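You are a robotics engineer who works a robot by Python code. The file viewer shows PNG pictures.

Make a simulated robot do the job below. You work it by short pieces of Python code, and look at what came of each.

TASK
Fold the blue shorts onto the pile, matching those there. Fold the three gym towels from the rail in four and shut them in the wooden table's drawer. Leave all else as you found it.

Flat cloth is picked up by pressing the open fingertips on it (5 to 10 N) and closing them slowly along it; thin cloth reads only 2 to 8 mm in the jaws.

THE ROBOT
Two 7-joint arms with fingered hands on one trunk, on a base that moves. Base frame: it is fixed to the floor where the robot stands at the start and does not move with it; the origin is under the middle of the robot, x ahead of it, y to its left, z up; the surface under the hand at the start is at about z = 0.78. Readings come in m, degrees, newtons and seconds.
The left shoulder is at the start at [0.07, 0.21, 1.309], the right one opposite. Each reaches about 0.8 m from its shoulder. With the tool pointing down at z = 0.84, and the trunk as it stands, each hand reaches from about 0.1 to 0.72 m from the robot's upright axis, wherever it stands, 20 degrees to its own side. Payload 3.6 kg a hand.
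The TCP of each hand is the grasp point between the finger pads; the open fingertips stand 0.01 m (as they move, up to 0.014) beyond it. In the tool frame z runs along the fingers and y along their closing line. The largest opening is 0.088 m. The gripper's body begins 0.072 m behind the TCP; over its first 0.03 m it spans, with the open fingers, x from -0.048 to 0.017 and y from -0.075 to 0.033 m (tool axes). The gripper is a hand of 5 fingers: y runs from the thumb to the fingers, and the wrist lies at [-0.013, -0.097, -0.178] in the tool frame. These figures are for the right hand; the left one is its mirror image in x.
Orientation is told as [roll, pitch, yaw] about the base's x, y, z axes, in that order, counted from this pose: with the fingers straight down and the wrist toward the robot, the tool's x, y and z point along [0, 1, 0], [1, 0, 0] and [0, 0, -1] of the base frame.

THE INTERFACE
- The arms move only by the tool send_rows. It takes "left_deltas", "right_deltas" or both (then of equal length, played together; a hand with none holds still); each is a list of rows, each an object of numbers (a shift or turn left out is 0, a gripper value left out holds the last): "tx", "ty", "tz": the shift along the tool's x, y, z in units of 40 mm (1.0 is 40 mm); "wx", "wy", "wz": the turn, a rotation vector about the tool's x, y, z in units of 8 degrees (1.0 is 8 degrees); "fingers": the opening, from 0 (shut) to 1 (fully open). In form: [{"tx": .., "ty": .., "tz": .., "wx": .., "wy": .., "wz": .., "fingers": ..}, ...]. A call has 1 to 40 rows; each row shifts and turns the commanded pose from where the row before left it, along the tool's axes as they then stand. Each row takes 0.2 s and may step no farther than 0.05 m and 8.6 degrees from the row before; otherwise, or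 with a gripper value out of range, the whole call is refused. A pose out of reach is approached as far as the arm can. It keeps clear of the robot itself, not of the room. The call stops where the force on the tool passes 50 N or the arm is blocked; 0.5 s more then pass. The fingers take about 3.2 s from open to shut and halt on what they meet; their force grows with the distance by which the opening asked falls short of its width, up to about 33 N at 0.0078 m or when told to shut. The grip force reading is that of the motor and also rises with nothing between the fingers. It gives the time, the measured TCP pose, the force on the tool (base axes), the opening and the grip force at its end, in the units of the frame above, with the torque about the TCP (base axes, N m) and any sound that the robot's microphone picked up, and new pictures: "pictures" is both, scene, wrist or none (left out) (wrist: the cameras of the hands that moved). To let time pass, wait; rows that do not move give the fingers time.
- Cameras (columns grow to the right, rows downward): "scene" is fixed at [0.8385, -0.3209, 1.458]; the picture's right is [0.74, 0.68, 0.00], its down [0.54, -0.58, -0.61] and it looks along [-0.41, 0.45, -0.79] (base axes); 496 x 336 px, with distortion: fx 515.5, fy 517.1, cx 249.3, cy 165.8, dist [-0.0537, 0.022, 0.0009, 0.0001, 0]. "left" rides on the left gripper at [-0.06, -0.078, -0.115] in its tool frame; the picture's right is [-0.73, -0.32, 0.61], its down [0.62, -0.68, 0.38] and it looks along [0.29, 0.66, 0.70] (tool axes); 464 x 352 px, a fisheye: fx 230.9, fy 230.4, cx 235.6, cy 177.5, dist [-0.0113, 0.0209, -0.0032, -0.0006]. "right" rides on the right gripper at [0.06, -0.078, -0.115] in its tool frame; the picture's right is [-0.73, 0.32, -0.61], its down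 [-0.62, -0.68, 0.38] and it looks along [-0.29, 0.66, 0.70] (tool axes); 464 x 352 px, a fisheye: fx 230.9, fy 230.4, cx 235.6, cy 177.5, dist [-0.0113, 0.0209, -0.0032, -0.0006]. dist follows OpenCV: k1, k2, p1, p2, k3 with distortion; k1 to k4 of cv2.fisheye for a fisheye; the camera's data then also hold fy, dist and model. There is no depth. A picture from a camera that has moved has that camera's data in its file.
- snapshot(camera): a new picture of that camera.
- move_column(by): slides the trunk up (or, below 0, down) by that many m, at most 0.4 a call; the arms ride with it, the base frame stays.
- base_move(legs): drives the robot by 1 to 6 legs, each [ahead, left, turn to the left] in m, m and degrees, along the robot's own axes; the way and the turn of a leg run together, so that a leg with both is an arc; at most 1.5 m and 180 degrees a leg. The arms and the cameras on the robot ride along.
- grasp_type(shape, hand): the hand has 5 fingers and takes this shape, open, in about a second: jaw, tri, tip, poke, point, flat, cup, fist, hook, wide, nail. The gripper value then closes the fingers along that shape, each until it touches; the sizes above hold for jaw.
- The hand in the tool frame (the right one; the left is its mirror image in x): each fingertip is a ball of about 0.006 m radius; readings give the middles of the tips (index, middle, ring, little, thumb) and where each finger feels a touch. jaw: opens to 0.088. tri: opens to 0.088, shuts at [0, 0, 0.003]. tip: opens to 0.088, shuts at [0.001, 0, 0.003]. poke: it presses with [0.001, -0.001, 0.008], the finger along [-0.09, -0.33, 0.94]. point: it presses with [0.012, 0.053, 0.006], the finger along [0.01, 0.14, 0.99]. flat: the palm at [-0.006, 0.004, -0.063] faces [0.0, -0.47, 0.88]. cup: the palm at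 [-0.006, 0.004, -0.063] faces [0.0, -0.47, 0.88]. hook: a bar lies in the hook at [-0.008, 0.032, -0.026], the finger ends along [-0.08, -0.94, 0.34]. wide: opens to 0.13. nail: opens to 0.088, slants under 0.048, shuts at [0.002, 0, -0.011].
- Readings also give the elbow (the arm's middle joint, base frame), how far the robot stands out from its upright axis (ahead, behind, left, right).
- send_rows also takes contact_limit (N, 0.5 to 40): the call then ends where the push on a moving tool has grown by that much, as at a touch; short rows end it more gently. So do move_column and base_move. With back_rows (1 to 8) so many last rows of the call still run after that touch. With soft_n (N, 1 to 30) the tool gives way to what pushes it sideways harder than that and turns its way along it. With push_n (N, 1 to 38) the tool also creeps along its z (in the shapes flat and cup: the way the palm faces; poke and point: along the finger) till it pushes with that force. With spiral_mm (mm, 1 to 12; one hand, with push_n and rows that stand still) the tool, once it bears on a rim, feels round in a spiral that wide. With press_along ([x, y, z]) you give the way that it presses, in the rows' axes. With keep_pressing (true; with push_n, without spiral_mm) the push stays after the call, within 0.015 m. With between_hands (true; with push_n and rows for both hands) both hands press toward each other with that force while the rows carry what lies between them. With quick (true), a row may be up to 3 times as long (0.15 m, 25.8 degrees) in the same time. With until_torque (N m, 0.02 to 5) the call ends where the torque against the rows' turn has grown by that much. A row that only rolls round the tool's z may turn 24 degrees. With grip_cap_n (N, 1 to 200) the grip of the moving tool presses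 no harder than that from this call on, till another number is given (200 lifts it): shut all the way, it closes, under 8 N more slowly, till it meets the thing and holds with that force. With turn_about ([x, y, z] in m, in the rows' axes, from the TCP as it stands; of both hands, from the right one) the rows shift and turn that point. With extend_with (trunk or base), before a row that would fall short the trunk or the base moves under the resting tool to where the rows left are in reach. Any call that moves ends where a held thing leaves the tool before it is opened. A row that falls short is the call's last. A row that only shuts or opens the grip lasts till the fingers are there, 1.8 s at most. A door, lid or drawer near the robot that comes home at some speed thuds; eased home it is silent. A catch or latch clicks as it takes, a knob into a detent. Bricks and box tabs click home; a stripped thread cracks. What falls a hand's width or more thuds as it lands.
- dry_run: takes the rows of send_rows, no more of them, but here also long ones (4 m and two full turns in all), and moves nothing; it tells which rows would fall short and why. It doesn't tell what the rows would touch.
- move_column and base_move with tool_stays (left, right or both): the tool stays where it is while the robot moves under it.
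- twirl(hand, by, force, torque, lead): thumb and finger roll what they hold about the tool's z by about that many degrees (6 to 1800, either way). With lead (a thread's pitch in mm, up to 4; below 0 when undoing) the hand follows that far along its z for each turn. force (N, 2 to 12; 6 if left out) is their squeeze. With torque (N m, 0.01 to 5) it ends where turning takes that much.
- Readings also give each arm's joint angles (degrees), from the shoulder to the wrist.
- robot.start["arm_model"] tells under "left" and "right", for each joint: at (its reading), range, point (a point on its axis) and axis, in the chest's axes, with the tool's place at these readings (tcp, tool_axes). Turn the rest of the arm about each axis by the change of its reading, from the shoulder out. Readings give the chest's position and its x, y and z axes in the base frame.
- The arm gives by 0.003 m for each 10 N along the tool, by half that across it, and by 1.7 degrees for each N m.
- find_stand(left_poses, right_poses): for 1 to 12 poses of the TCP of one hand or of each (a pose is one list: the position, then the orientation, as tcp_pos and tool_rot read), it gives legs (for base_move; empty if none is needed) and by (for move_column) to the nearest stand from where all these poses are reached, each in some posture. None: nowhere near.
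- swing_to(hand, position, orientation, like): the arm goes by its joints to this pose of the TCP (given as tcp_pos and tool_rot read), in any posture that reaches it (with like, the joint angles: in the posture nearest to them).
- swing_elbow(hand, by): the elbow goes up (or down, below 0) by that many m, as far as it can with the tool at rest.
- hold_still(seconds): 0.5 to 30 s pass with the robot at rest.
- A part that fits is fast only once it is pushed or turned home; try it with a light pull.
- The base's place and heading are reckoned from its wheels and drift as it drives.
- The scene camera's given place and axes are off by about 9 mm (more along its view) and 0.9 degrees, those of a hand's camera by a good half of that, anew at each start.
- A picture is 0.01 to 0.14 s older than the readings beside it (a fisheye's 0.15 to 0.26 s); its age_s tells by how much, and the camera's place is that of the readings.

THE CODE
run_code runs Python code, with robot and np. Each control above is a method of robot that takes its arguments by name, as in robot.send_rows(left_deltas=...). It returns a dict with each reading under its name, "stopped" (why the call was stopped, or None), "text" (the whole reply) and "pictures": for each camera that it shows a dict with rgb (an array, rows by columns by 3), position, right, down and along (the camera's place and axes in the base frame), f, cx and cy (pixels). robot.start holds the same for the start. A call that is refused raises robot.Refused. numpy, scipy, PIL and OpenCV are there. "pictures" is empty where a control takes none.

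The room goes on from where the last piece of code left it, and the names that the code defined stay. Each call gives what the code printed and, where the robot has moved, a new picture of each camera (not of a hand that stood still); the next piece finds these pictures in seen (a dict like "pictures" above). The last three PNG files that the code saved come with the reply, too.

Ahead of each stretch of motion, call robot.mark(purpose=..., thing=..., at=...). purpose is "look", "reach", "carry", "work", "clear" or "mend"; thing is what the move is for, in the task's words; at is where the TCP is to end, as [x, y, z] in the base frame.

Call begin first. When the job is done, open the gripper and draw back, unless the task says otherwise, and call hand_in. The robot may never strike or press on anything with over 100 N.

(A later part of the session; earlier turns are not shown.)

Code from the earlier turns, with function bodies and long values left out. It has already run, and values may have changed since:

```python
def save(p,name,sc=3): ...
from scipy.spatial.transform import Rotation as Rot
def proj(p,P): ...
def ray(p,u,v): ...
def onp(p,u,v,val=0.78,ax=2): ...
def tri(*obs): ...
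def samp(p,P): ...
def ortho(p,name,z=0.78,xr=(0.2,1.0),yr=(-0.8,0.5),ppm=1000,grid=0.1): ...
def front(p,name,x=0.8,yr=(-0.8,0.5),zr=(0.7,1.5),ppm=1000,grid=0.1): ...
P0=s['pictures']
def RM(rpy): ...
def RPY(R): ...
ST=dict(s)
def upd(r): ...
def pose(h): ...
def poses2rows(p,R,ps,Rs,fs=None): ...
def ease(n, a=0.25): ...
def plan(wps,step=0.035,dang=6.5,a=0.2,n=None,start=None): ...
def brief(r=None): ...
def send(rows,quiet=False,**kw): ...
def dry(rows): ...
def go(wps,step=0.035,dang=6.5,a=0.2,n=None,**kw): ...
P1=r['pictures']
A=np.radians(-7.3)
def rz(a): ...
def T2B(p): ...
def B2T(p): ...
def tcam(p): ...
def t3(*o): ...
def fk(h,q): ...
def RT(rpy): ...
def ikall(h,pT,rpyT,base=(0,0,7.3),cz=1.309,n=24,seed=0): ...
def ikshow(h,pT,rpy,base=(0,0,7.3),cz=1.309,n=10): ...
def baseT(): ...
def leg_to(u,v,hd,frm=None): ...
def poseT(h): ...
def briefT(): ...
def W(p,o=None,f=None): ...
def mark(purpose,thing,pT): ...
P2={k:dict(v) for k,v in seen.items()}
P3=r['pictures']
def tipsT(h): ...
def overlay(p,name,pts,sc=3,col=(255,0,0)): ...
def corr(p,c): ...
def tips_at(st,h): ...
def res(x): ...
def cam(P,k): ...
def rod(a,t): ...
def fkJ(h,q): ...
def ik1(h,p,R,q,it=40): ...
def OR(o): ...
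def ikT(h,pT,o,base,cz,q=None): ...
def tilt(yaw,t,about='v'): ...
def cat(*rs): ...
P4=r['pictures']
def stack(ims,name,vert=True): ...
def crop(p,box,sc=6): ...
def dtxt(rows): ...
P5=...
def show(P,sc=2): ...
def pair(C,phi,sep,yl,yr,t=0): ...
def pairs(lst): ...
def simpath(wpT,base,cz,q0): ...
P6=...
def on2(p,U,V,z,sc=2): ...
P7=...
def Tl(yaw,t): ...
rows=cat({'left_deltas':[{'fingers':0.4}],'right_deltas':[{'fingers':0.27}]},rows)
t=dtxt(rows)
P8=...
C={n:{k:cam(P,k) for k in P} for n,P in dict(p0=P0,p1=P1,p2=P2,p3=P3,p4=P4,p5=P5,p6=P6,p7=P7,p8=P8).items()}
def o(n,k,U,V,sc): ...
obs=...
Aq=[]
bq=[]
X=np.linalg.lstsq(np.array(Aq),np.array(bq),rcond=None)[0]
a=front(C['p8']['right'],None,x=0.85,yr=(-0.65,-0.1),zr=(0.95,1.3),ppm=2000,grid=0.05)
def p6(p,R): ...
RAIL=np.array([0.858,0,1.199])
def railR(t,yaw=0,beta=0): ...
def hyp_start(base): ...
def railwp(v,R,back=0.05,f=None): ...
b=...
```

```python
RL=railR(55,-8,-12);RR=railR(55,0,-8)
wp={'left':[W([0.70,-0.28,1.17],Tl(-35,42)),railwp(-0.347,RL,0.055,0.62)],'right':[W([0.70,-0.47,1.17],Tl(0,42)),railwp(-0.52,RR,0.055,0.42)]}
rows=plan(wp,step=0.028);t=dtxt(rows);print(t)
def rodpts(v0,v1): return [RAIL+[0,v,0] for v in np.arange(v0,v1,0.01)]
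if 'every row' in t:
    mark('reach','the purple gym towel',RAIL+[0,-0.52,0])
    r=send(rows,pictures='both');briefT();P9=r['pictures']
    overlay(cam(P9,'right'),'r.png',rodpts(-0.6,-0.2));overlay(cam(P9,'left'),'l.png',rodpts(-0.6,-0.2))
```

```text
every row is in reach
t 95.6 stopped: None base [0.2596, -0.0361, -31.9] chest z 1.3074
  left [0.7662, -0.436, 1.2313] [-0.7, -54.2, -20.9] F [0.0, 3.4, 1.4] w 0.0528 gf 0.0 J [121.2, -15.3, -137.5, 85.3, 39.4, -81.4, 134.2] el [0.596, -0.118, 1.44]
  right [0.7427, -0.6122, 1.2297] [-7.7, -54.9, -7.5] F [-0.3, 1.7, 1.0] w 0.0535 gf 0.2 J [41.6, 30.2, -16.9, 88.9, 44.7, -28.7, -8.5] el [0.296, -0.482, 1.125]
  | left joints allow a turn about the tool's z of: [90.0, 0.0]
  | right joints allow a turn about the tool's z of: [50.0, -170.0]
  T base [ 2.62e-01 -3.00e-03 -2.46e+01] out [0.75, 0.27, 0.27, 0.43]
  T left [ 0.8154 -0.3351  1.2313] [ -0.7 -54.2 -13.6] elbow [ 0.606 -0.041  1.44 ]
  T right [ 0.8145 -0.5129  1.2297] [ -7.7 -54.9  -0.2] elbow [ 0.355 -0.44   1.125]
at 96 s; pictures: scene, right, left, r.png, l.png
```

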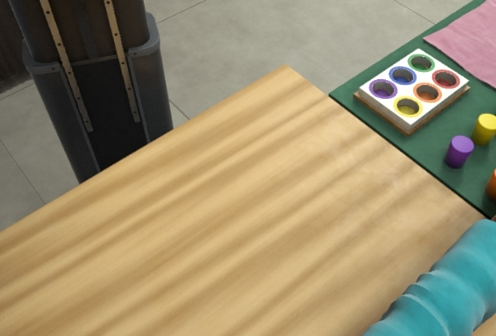

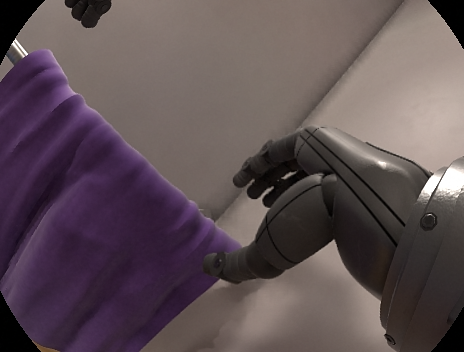

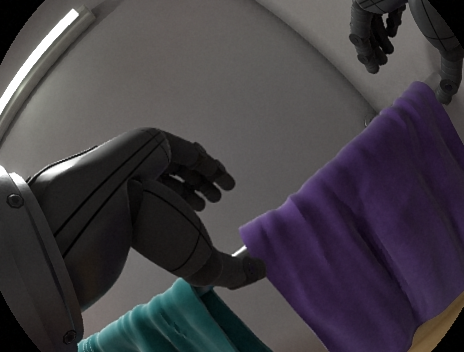

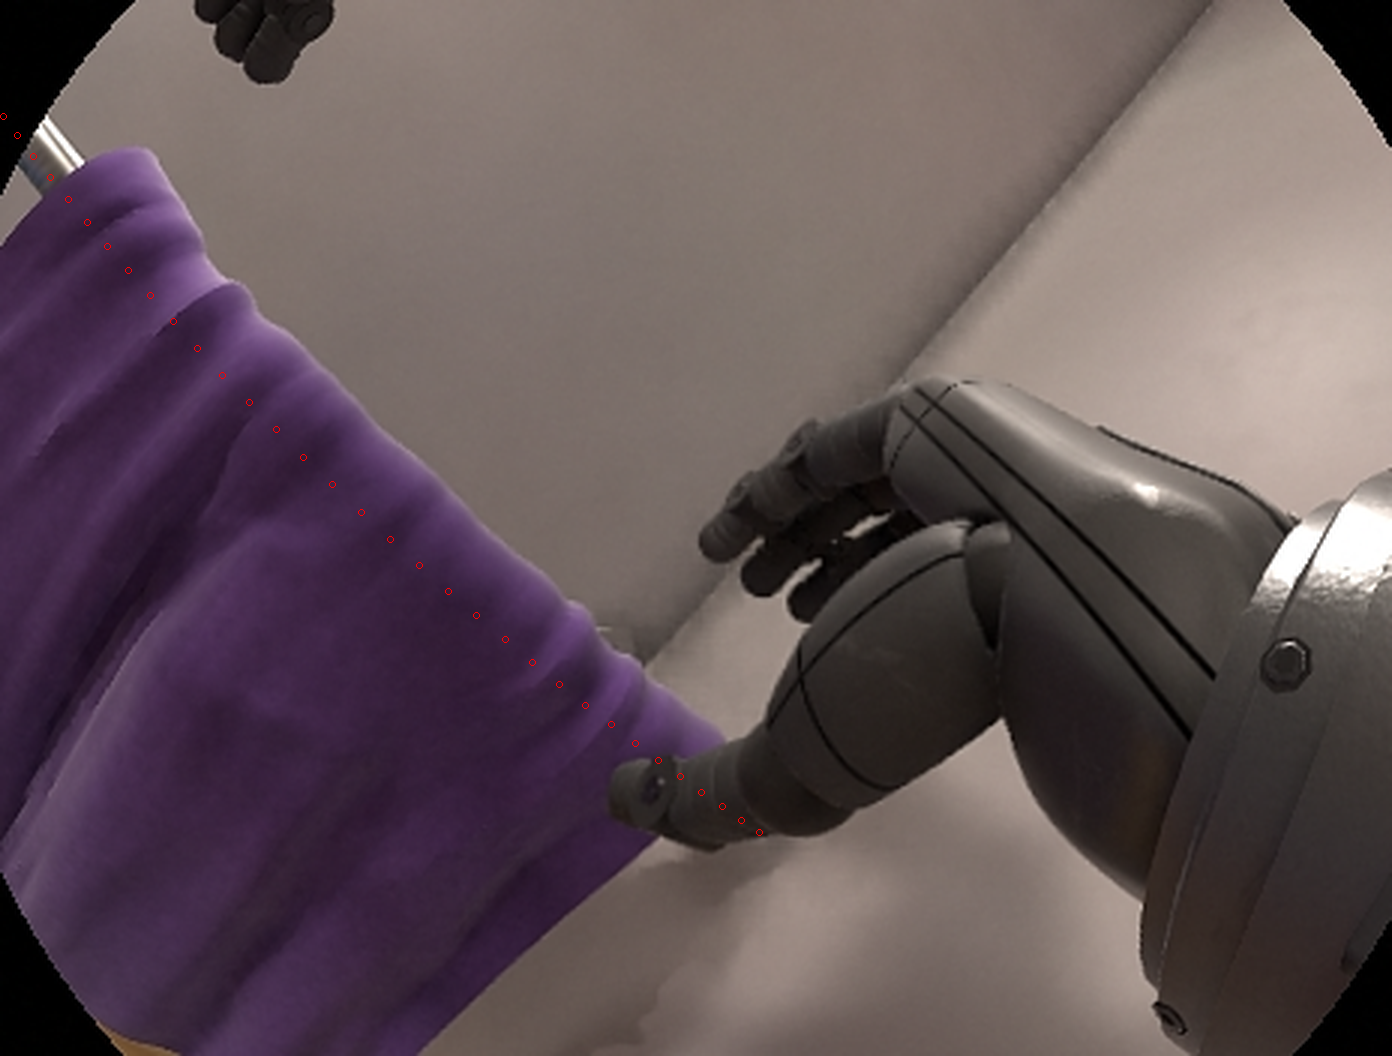

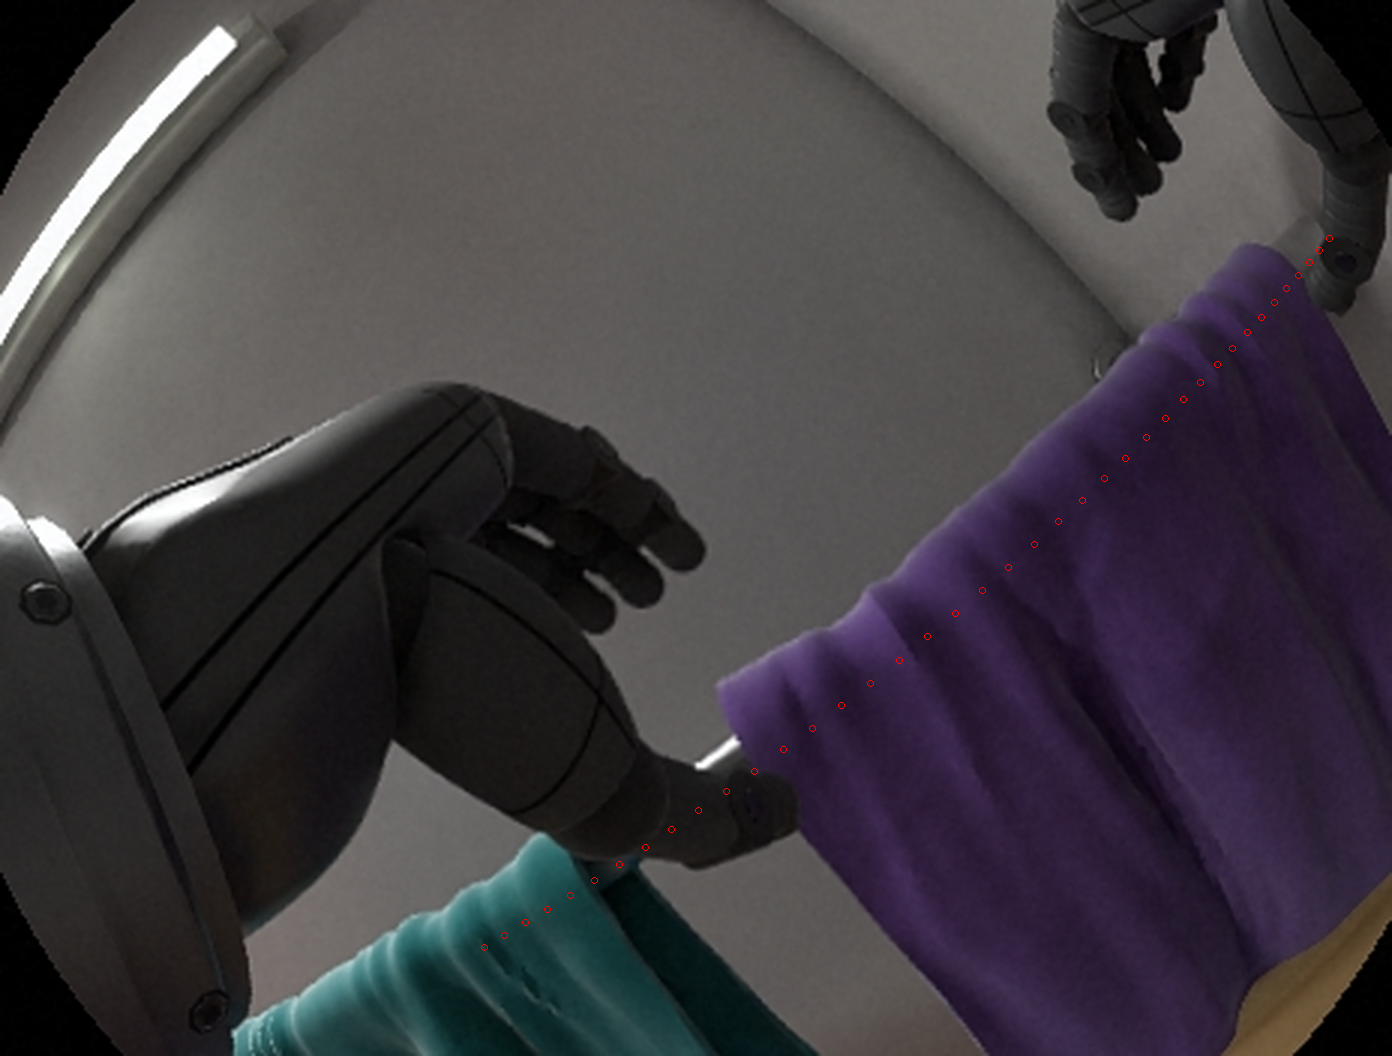

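```python
C['p9']={k:cam(P9,k) for k in P9}
print('bump1',tri(o('p9','right',232,283,3),o('p9','left',872,590,3)))
print('bump2',tri(o('p9','right',575,603,3),o('p9','left',1190,298,3)))
print('corner',tri(o('p9','right',145,150,3),o('p9','left',718,686,3)))
def rodfit(obs):
    Aq=[];bq=[]
    for p,u,v in obs:
        D=ray(p,u,v)[[0,2]];D/=np.linalg.norm(D);nrm=np.array([-D[1],D[0]]);Aq.append(nrm);bq.append(nrm@p['position'][[0,2]])
    X=np.linalg.lstsq(np.array(Aq),np.array(bq),rcond=None)[0];print('rail u,z',X,(np.array(Aq)@X-bq).round(4))
rodfit([o('p9','right',52,160,3),o('p7','right',1155,195,3),o('p8','right',1110,360,3)])
a=front(C['p9']['right'],None,x=0.858,yr=(-0.62,-0.22),zr=(1.15,1.26),ppm=3400,grid=0.02);b=front(C['p9']['left'],None,x=0.858,yr=(-0.62,-0.22),zr=(1.15,1.26),ppm=3400,grid=0.02)
c=front(C['p7']['right'],None,x=0.858,yr=(-0.62,-0.22),zr=(1.15,1.26),ppm=3400,grid=0.02);stack([a,b,c],'f.png')
print(C['p9']['right']['position'],C['p9']['left']['position'],C['p7']['right']['position'])
```

```text
bump1 (array([ 0.8566, -0.3757,  1.2176]), [0.0014, 0.0014])
bump2 (array([ 0.8169, -0.4837,  1.222 ]), [0.0018, 0.0018])
corner (array([ 0.8599, -0.3265,  1.2232]), [0.001, 0.001])
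rail u,z [0.86156541 1.20104915] [-0.0007 -0.0005  0.0011]
[ 0.68293814 -0.4377602   1.22544549] [ 0.67103715 -0.36061483  1.23558669] [ 0.48062963 -0.40796858  0.87900869]
at 96 s; pictures: f.png
```

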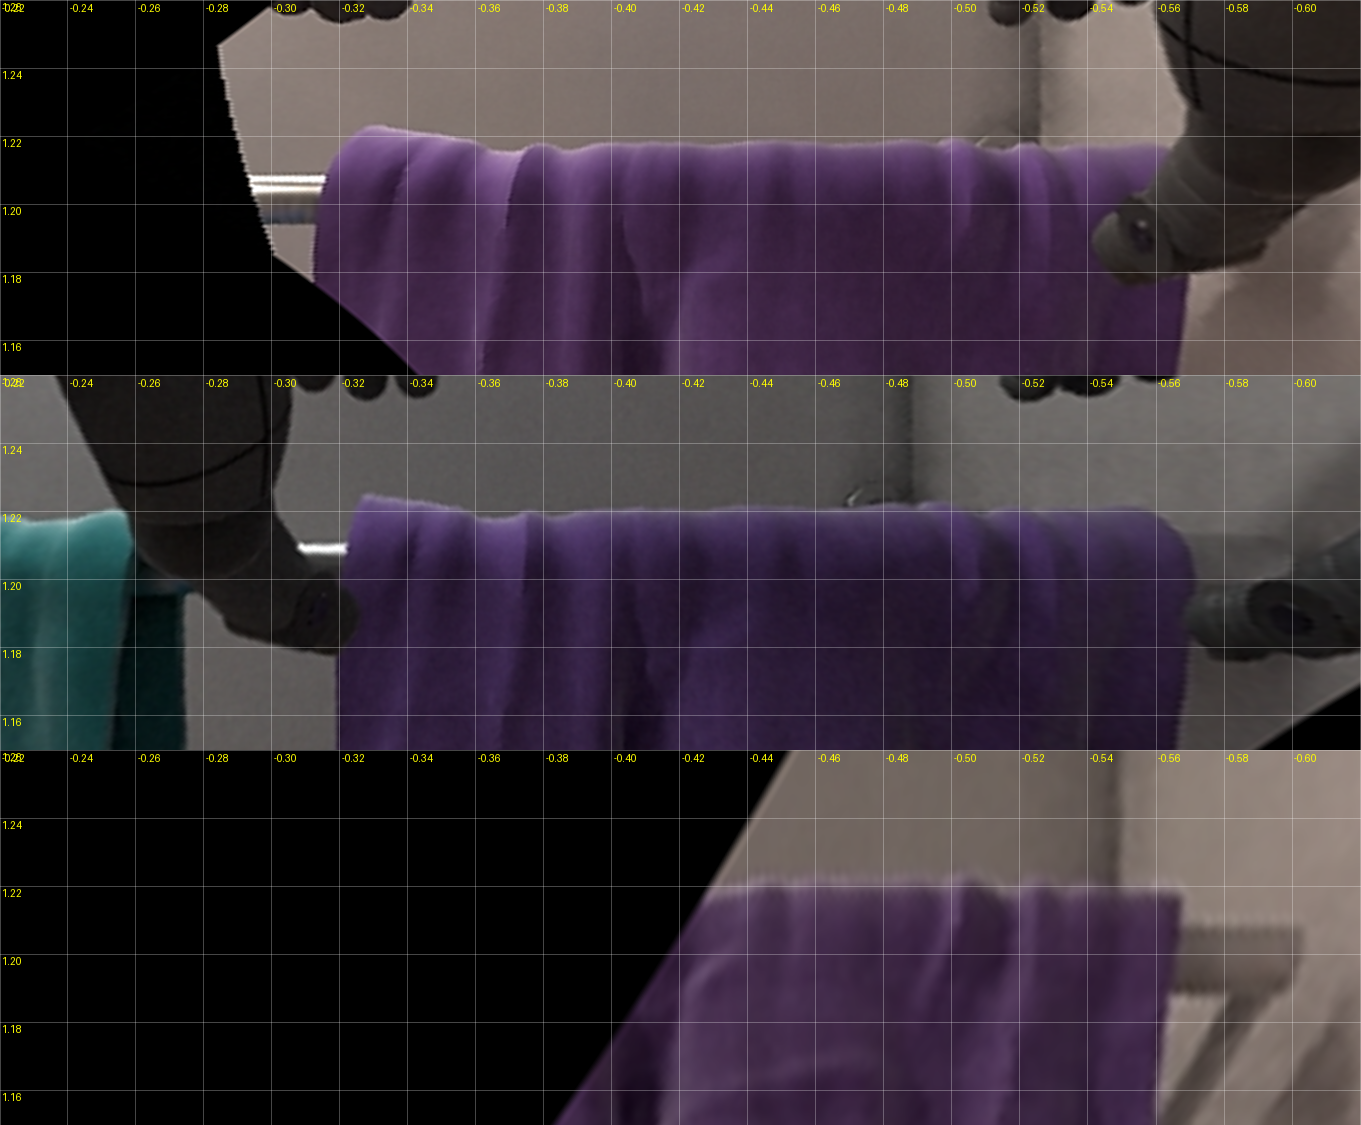

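```python
RAIL=np.array([0.8615,0,1.2025]);print(ST['left_fingertips'],ST['right_fingertips'])
mark('reach','the purple gym towel',RAIL+[0,-0.527,0])
rows=plan({'left':[railwp(-0.352,RL,0.003)],'right':[railwp(-0.527,RR,0.003)]},step=0.012)
r=send(rows,contact_limit=6,quiet=True);print(r['stopped']);briefT()
if not r['stopped']:
    r=send({'left_deltas':[{'fingers':0}]*2,'right_deltas':[{'fingers':0}]*2},grip_cap_n=6,pictures='both');briefT()
    print(ST['left_fingertips'],ST['right_fingertips'])
    stack([crop(r['pictures']['left'],(130,110,370,330),3),crop(r['pictures']['right'],(100,110,340,330),3)],'c.png',False)
```

```text
[[-0.0049, 0.0333, 0.0032], [0.0093, 0.0333, 0.0026], [0.0229, 0.033, 0.0003], [0.0356, 0.0363, -0.01], [0.0, -0.0335, 0.0018]] [[0.0054, 0.033, 0.0026], [-0.0096, 0.0329, 0.0032], [-0.0227, 0.0328, -0.0001], [-0.0364, 0.0357, -0.0097], [0.0001, -0.0333, 0.0017]]
None
  T base [ 2.62e-01 -3.00e-03 -2.46e+01] out [0.8, 0.27, 0.27, 0.42]
  T left [ 0.8595 -0.3514  1.2045] [ -0.7 -54.2 -13.7] elbow [ 0.638 -0.037  1.383]
  T right [ 0.8585 -0.5265  1.2046] [ -7.7 -54.9  -0.2] elbow [ 0.383 -0.439  1.146]
t 102.0 stopped: None base [0.2596, -0.0361, -31.9] chest z 1.3078
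  left [0.8078, -0.4572, 1.2064] [-0.6, -54.4, -21.0] F [2.0, 2.9, 5.6] w 0.0102 gf 5.8 J [108.5, -11.8, -133.4, 71.9, 28.3, -78.3, 126.3] el [0.628, -0.118, 1.383]
  right [0.7836, -0.6306, 1.2078] [-8.1, -55.1, -7.2] F [-0.3, 0.9, 5.9] w 0.0092 gf 6.0 J [48.9, 28.2, -25.0, 73.4, 54.6, -19.4, -18.2] el [0.324, -0.484, 1.146]
  | left_mean force: [0.83, 3.09, 3.46]
  | right_mean force: [0.42, 1.41, 3.66]
  | left joints allow a turn about the tool's z of: [90.0, -20.0]
  | right joints allow a turn about the tool's z of: [50.0, 0.0]
  T base [ 2.62e-01 -3.00e-03 -2.46e+01] out [0.78, 0.27, 0.27, 0.42]
  T left [ 0.8593 -0.3509  1.2064] [ -0.6 -54.4 -13.7] elbow [ 0.638 -0.037  1.383]
  T right [ 0.8574 -0.5259  1.2078] [ -8.1 -55.1   0.1] elbow [ 0.383 -0.439  1.146]
[[-0.0052, 0.0112, 0.0045], [0.009, 0.0099, 0.0036], [0.0235, 0.0076, 0.0017], [0.0359, 0.0024, -0.0095], [0.0, -0.0198, 0.004]] [[0.0048, 0.0106, 0.0036], [-0.0093, 0.0115, 0.0039], [-0.0232, 0.0095, 0.0005], [-0.0358, 0.0044, -0.0102], [0.0001, -0.0186, 0.0035]]
at 102 s; pictures: scene, right, left, c.png
```

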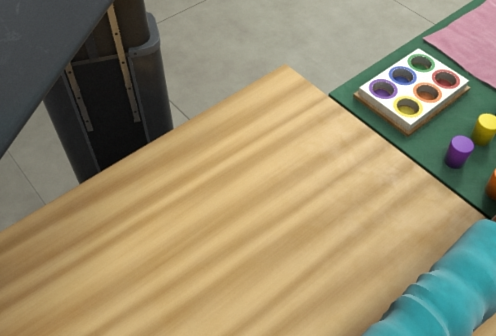

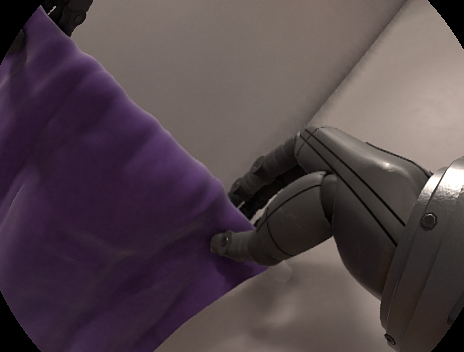

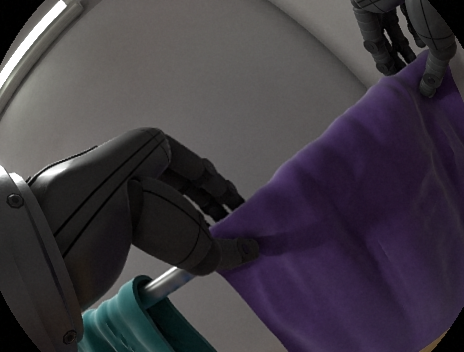

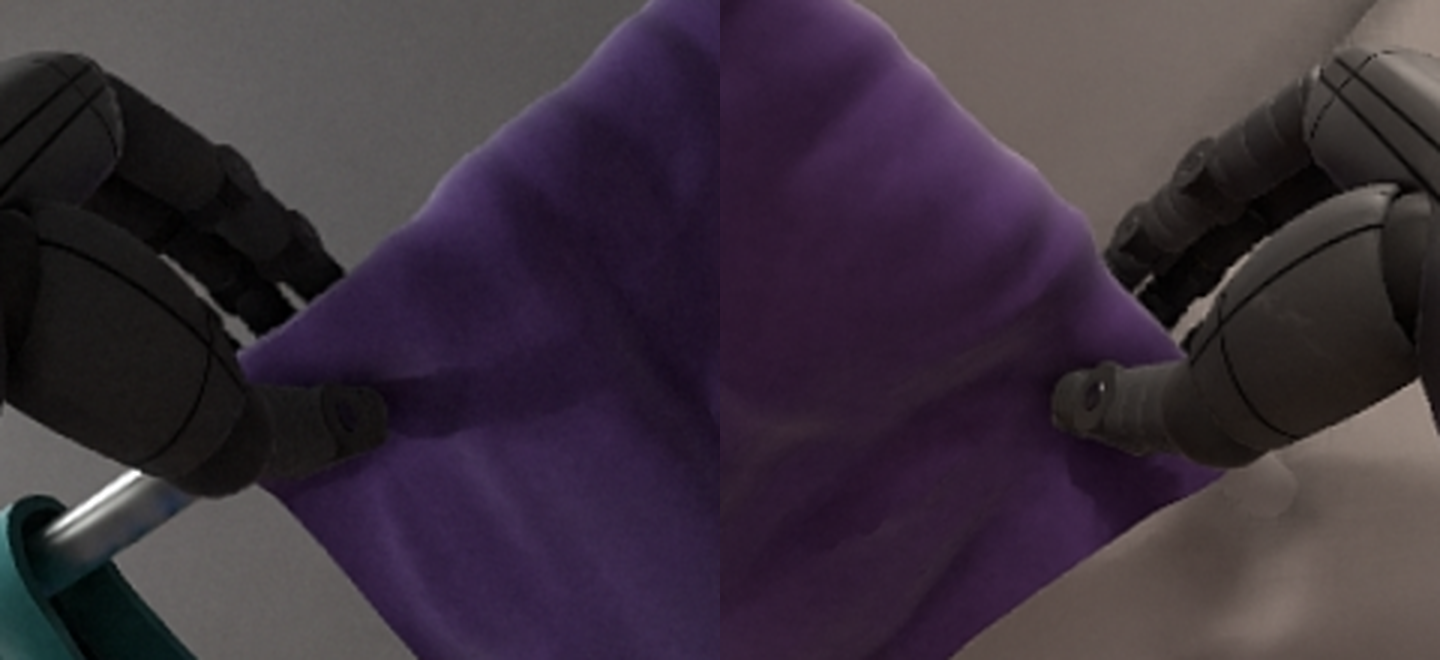

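```python
mark('work','the purple gym towel',RAIL+[-0.025,-0.52,0.018])
def offrod(dy): return [{'ty':dy/2/0.04,'tz':-0.002/0.04}]*2+[{'tz':-0.002/0.04}]*9+[{'tz':-0.004/0.04}]*2
r=send({'left_deltas':offrod(-0.003),'right_deltas':offrod(-0.003)},pictures='both');briefT()
print(ST['left_fingertips'],ST['right_fingertips'])
stack([crop(r['pictures']['left'],(130,110,370,330),3),crop(r['pictures']['right'],(100,110,340,330),3)],'c.png',False)
```

```text
t 105.1 stopped: None base [0.2596, -0.0361, -31.9] chest z 1.3072
  left [0.7836, -0.4482, 1.2194] [-0.7, -54.3, -21.0] F [0.7, 3.0, 1.4] w 0.001 gf 6.3 J [114.2, -12.6, -134.1, 79.3, 32.8, -81.4, 129.1] el [0.617, -0.116, 1.41]
  right [0.7589, -0.6234, 1.2195] [-7.7, -54.9, -7.6] F [-0.7, 1.3, 1.4] w 0.0053 gf 6.4 J [44.5, 29.7, -20.0, 82.5, 48.5, -24.9, -12.2] el [0.306, -0.484, 1.133]
  | left joints allow a turn about the tool's z of: [90.0, -10.0]
  | right joints allow a turn about the tool's z of: [50.0, -10.0]
  T base [ 2.62e-01 -3.00e-03 -2.46e+01] out [0.76, 0.27, 0.27, 0.43]
  T left [ 0.8342 -0.345   1.2194] [ -0.7 -54.3 -13.7] elbow [ 0.627 -0.037  1.41 ]
  T right [ 0.832  -0.5219  1.2195] [ -7.7 -54.9  -0.3] elbow [ 0.365 -0.441  1.133]
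[[-0.0063, 0.0035, 0.004], [0.0088, 0.003, 0.0024], [0.0231, 0.0018, 0.0004], [0.0361, 0.0004, -0.0095], [-0.0025, -0.0111, 0.0022]] [[0.0041, 0.0059, 0.0038], [-0.0089, 0.0071, 0.0031], [-0.0234, 0.0045, -0.0012], [-0.0355, 0.0022, -0.0096], [-0.0005, -0.0098, 0.0016]]
at 105 s; pictures: scene, right, left, c.png
```

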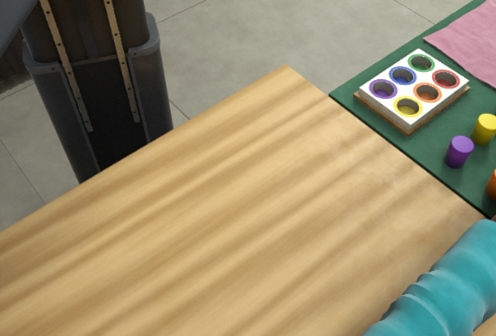

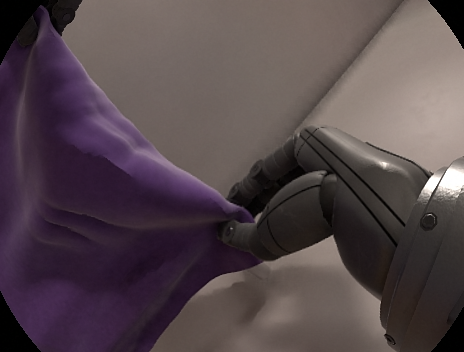

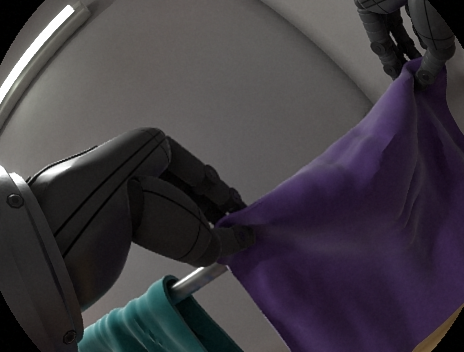

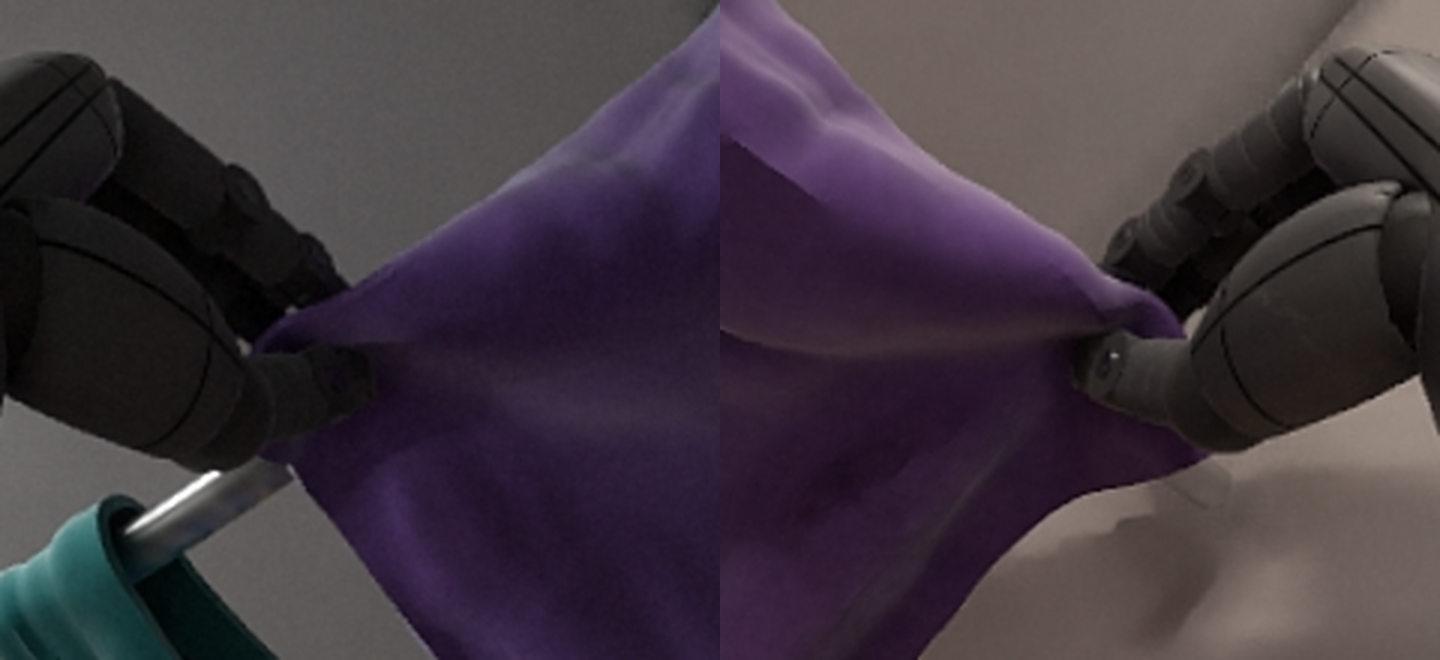

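```python
mark('carry','the purple gym towel',[0.69,-0.27,1.26])
RL2=railR(48,-10,-14);RR2=railR(48,0,-6)
rows=plan({'left':[W([0.80,-0.338,1.245],RL2,0),W([0.755,-0.325,1.262],RL2,0)],'right':[W([0.80,-0.518,1.245],RR2,0),W([0.755,-0.506,1.262],RR2,0)]},step=0.018,a=0.3)
t=dtxt(rows);print(t)
if 'every row' in t:
    r=send(rows,grip_cap_n=25);briefT()
    b=baseT();m=(b[0]-0.11,b[1],b[2])
    r=upd(robot.base_move(legs=[leg_to(*m),leg_to(0.07,0.0,0,frm=m)]));brief(r);briefT()
```

```text
every row is in reach
t 107.9 stopped: None base [0.2596, -0.0361, -31.9] chest z 1.3071
  left [0.7067, -0.4186, 1.2624] [-3.2, -47.0, -22.1] F [0.4, 2.3, 0.9] w 0.0 gf 24.8 J [130.6, -11.3, -128.3, 97.6, 47.3, -81.2, 132.5] el [0.586, -0.091, 1.486]
  right [0.6849, -0.5975, 1.2616] [-6.6, -48.2, -7.1] F [0.4, 0.5, 1.2] w 0.0 gf 25.0 J [40.3, 39.1, -13.8, 102.5, 46.9, -43.7, 0.2] el [0.256, -0.505, 1.141]
  | left joints allow a turn about the tool's z of: [170.0, 0.0]
  | right joints allow a turn about the tool's z of: [60.0, -170.0]
  T base [ 2.62e-01 -3.00e-03 -2.46e+01] out [0.68, 0.27, 0.27, 0.48]
  T left [ 0.7542 -0.3254  1.2624] [ -3.2 -47.  -14.8] elbow [ 0.593 -0.016  1.486]
  T right [ 0.7553 -0.5056  1.2616] [ -6.6 -48.2   0.2] elbow [ 0.318 -0.468  1.141]
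t 111.2 stopped: None base [0.0698, -0.0089, -7.0] chest z 1.3071
  left [0.6364, -0.1674, 1.2621] [-3.2, -47.0, 2.8] F [-0.7, 2.3, 1.0] w 0.0 gf 25.1 J [130.6, -11.3, -128.3, 97.6, 47.3, -81.2, 132.5] el [0.389, 0.08, 1.486]
  right [0.6918, -0.3388, 1.261] [-6.4, -48.0, 17.6] F [-0.8, 0.7, 0.8] w 0.0 gf 24.9 J [40.4, 39.1, -13.8, 102.4, 47.0, -43.8, 0.3] el [0.264, -0.435, 1.141]
  T base [0.07 0.   0.3 ] out [0.68, 0.27, 0.27, 0.48]
  T left [ 0.6525 -0.0852  1.2621] [ -3.2 -47.   10.1] elbow [0.376 0.129 1.486]
  T right [ 0.7292 -0.2482  1.261 ] [ -6.4 -48.   24.9] elbow [ 0.317 -0.398  1.141]
at 111 s; pictures: scene, right, left
```

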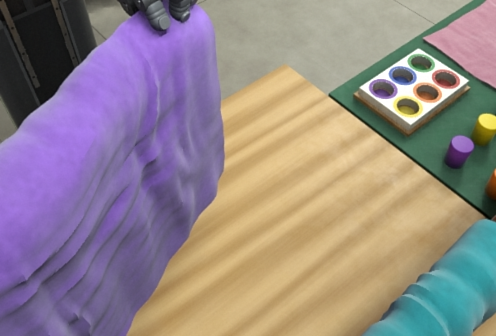

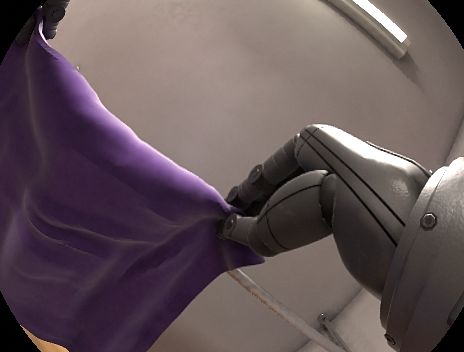

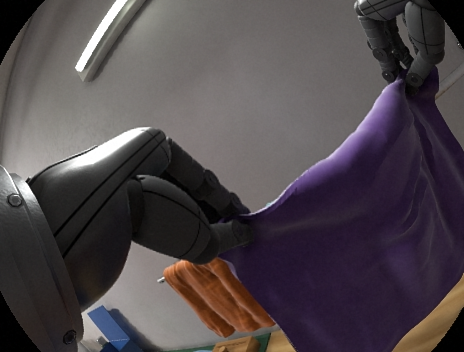

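```python
def laypath(vl,sep,first=None,ol=(-8,-10),orr=(0,-6),uf=0.378):
    pts=[(0.635,1.03,28),(0.60,0.975,28),(0.475,0.865,33),(uf,0.799,38)]
    return {'left':([first[0]] if first else [])+[W([u,vl,z],railR(t,*ol)) for u,z,t in pts],'right':([first[1]] if first else [])+[W([u,vl-sep,z],railR(t,*orr)) for u,z,t in pts]}
wp=laypath(0.02,0.181,first=(W([0.645,-0.01,1.14],railR(36,-3,-12)),W([0.668,-0.189,1.14],railR(36,7,-6))))
rows=plan(wp,step=0.022,a=0.22);t=dtxt(rows);print(len(rows['left_deltas']),t)
if 'every row' in t:
    mark('carry','the purple gym towel',[0.378,-0.161,0.799])
    r=send(rows,pictures='both');briefT();Pa=r['pictures'];save(Pa['right'],'r.png',2);save(Pa['left'],'l.png',2)
    ortho(cam(Pa,'scene'),'o.png',z=0.785,xr=(0.28,0.75),yr=(-0.3,0.38),ppm=1700,grid=0.05)
```

```text
34 every row is in reach
t 121.4 stopped: None base [0.0698, -0.0089, -7.0] chest z 1.3073
  left [0.3774, -0.0275, 0.799] [-3.7, -37.4, -17.6] F [-0.3, 1.8, 1.2] w 0.0 gf 24.6 J [8.0, 28.2, -89.6, 93.7, -73.3, -68.2, 113.4] el [0.219, 0.305, 1.026]
  right [0.3546, -0.2083, 0.7997] [-5.9, -37.8, -7.3] F [0.7, 0.3, 1.2] w 0.0 gf 24.5 J [-33.9, 18.4, -28.5, 99.0, -104.7, -39.0, 112.8] el [-0.042, -0.29, 1.048]
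  | left joints allow a turn about the tool's z of: [240.0, -100.0]
  | right joints allow a turn about the tool's z of: [60.0, -230.0]
  T base [0.07 0.   0.3 ] out [0.33, 0.27, 0.39, 0.36]
  T left [0.3778 0.0207 0.799 ] [ -3.7 -37.4 -10.3] elbow [0.178 0.33  1.026]
  T right [ 0.3782 -0.1616  0.7997] [ -5.9 -37.8  -0. ] elbow [-0.005 -0.293  1.048]
at 121 s; pictures: scene, right, left, r.png, l.png, o.png
```

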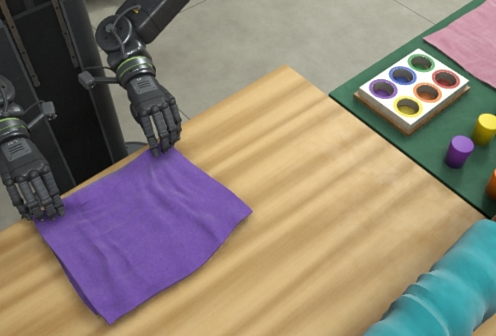

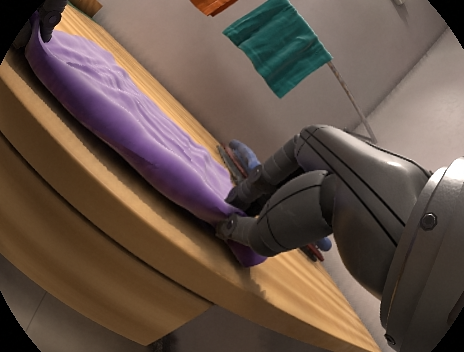

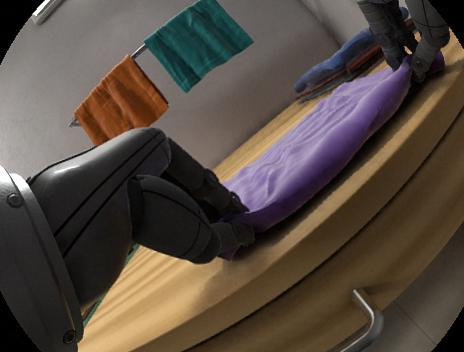

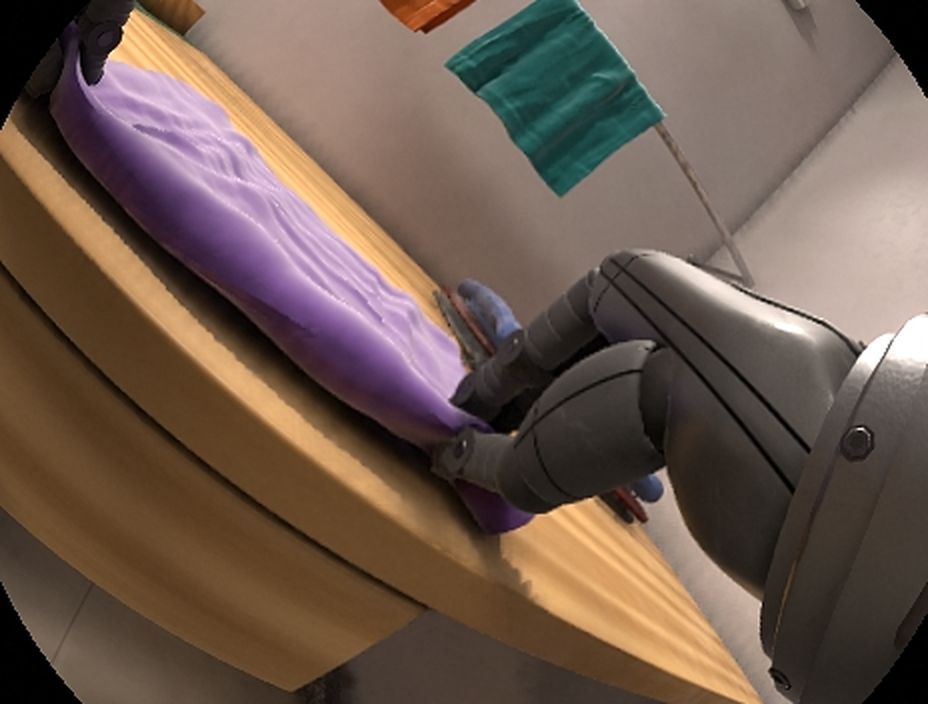

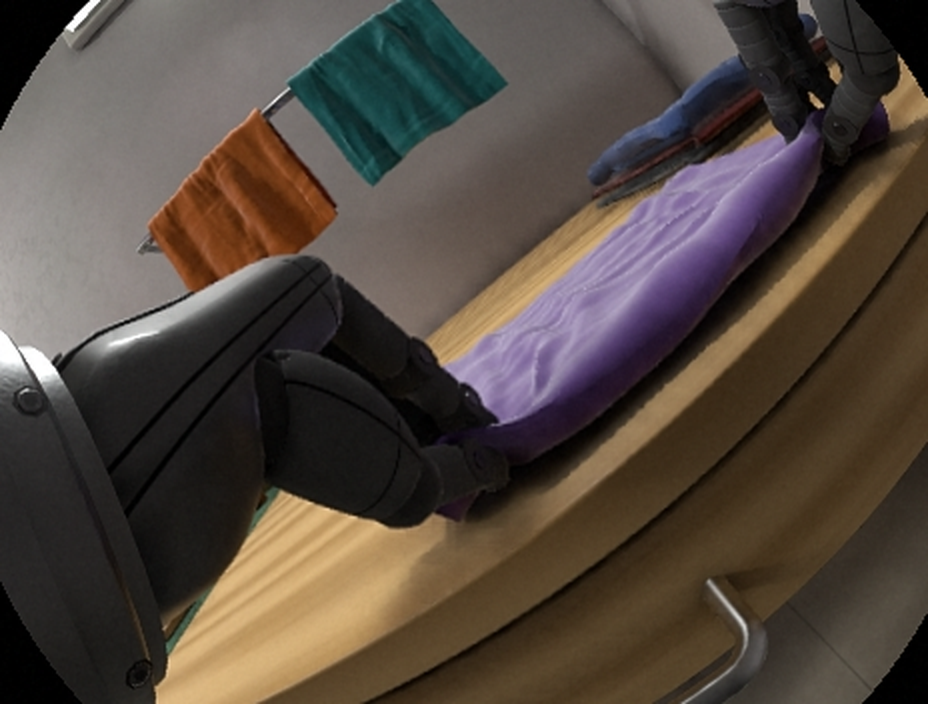

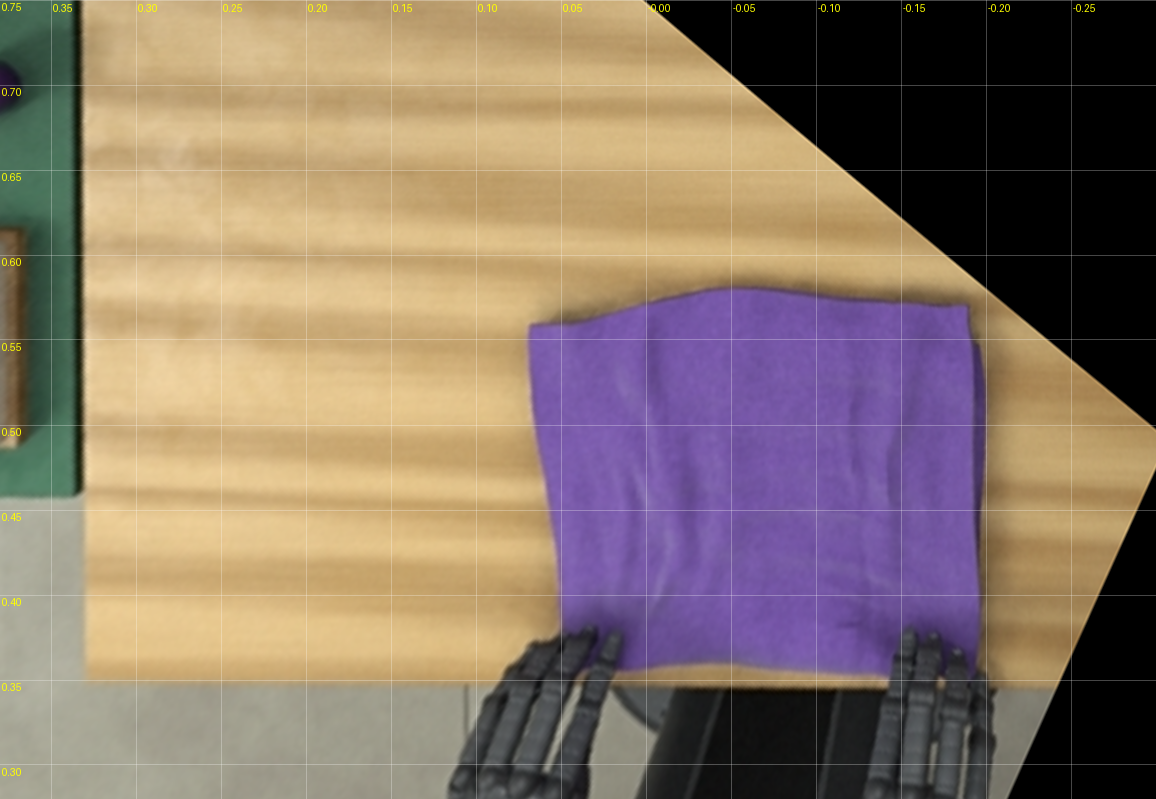

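```python
crop(Pa['scene'],(20,130,270,336),6).save('c.png')
stack([crop(Pa['left'],(210,40,450,260),5)],'c2.png')
```

```text
at 121 s; pictures: c.png, c2.png
```

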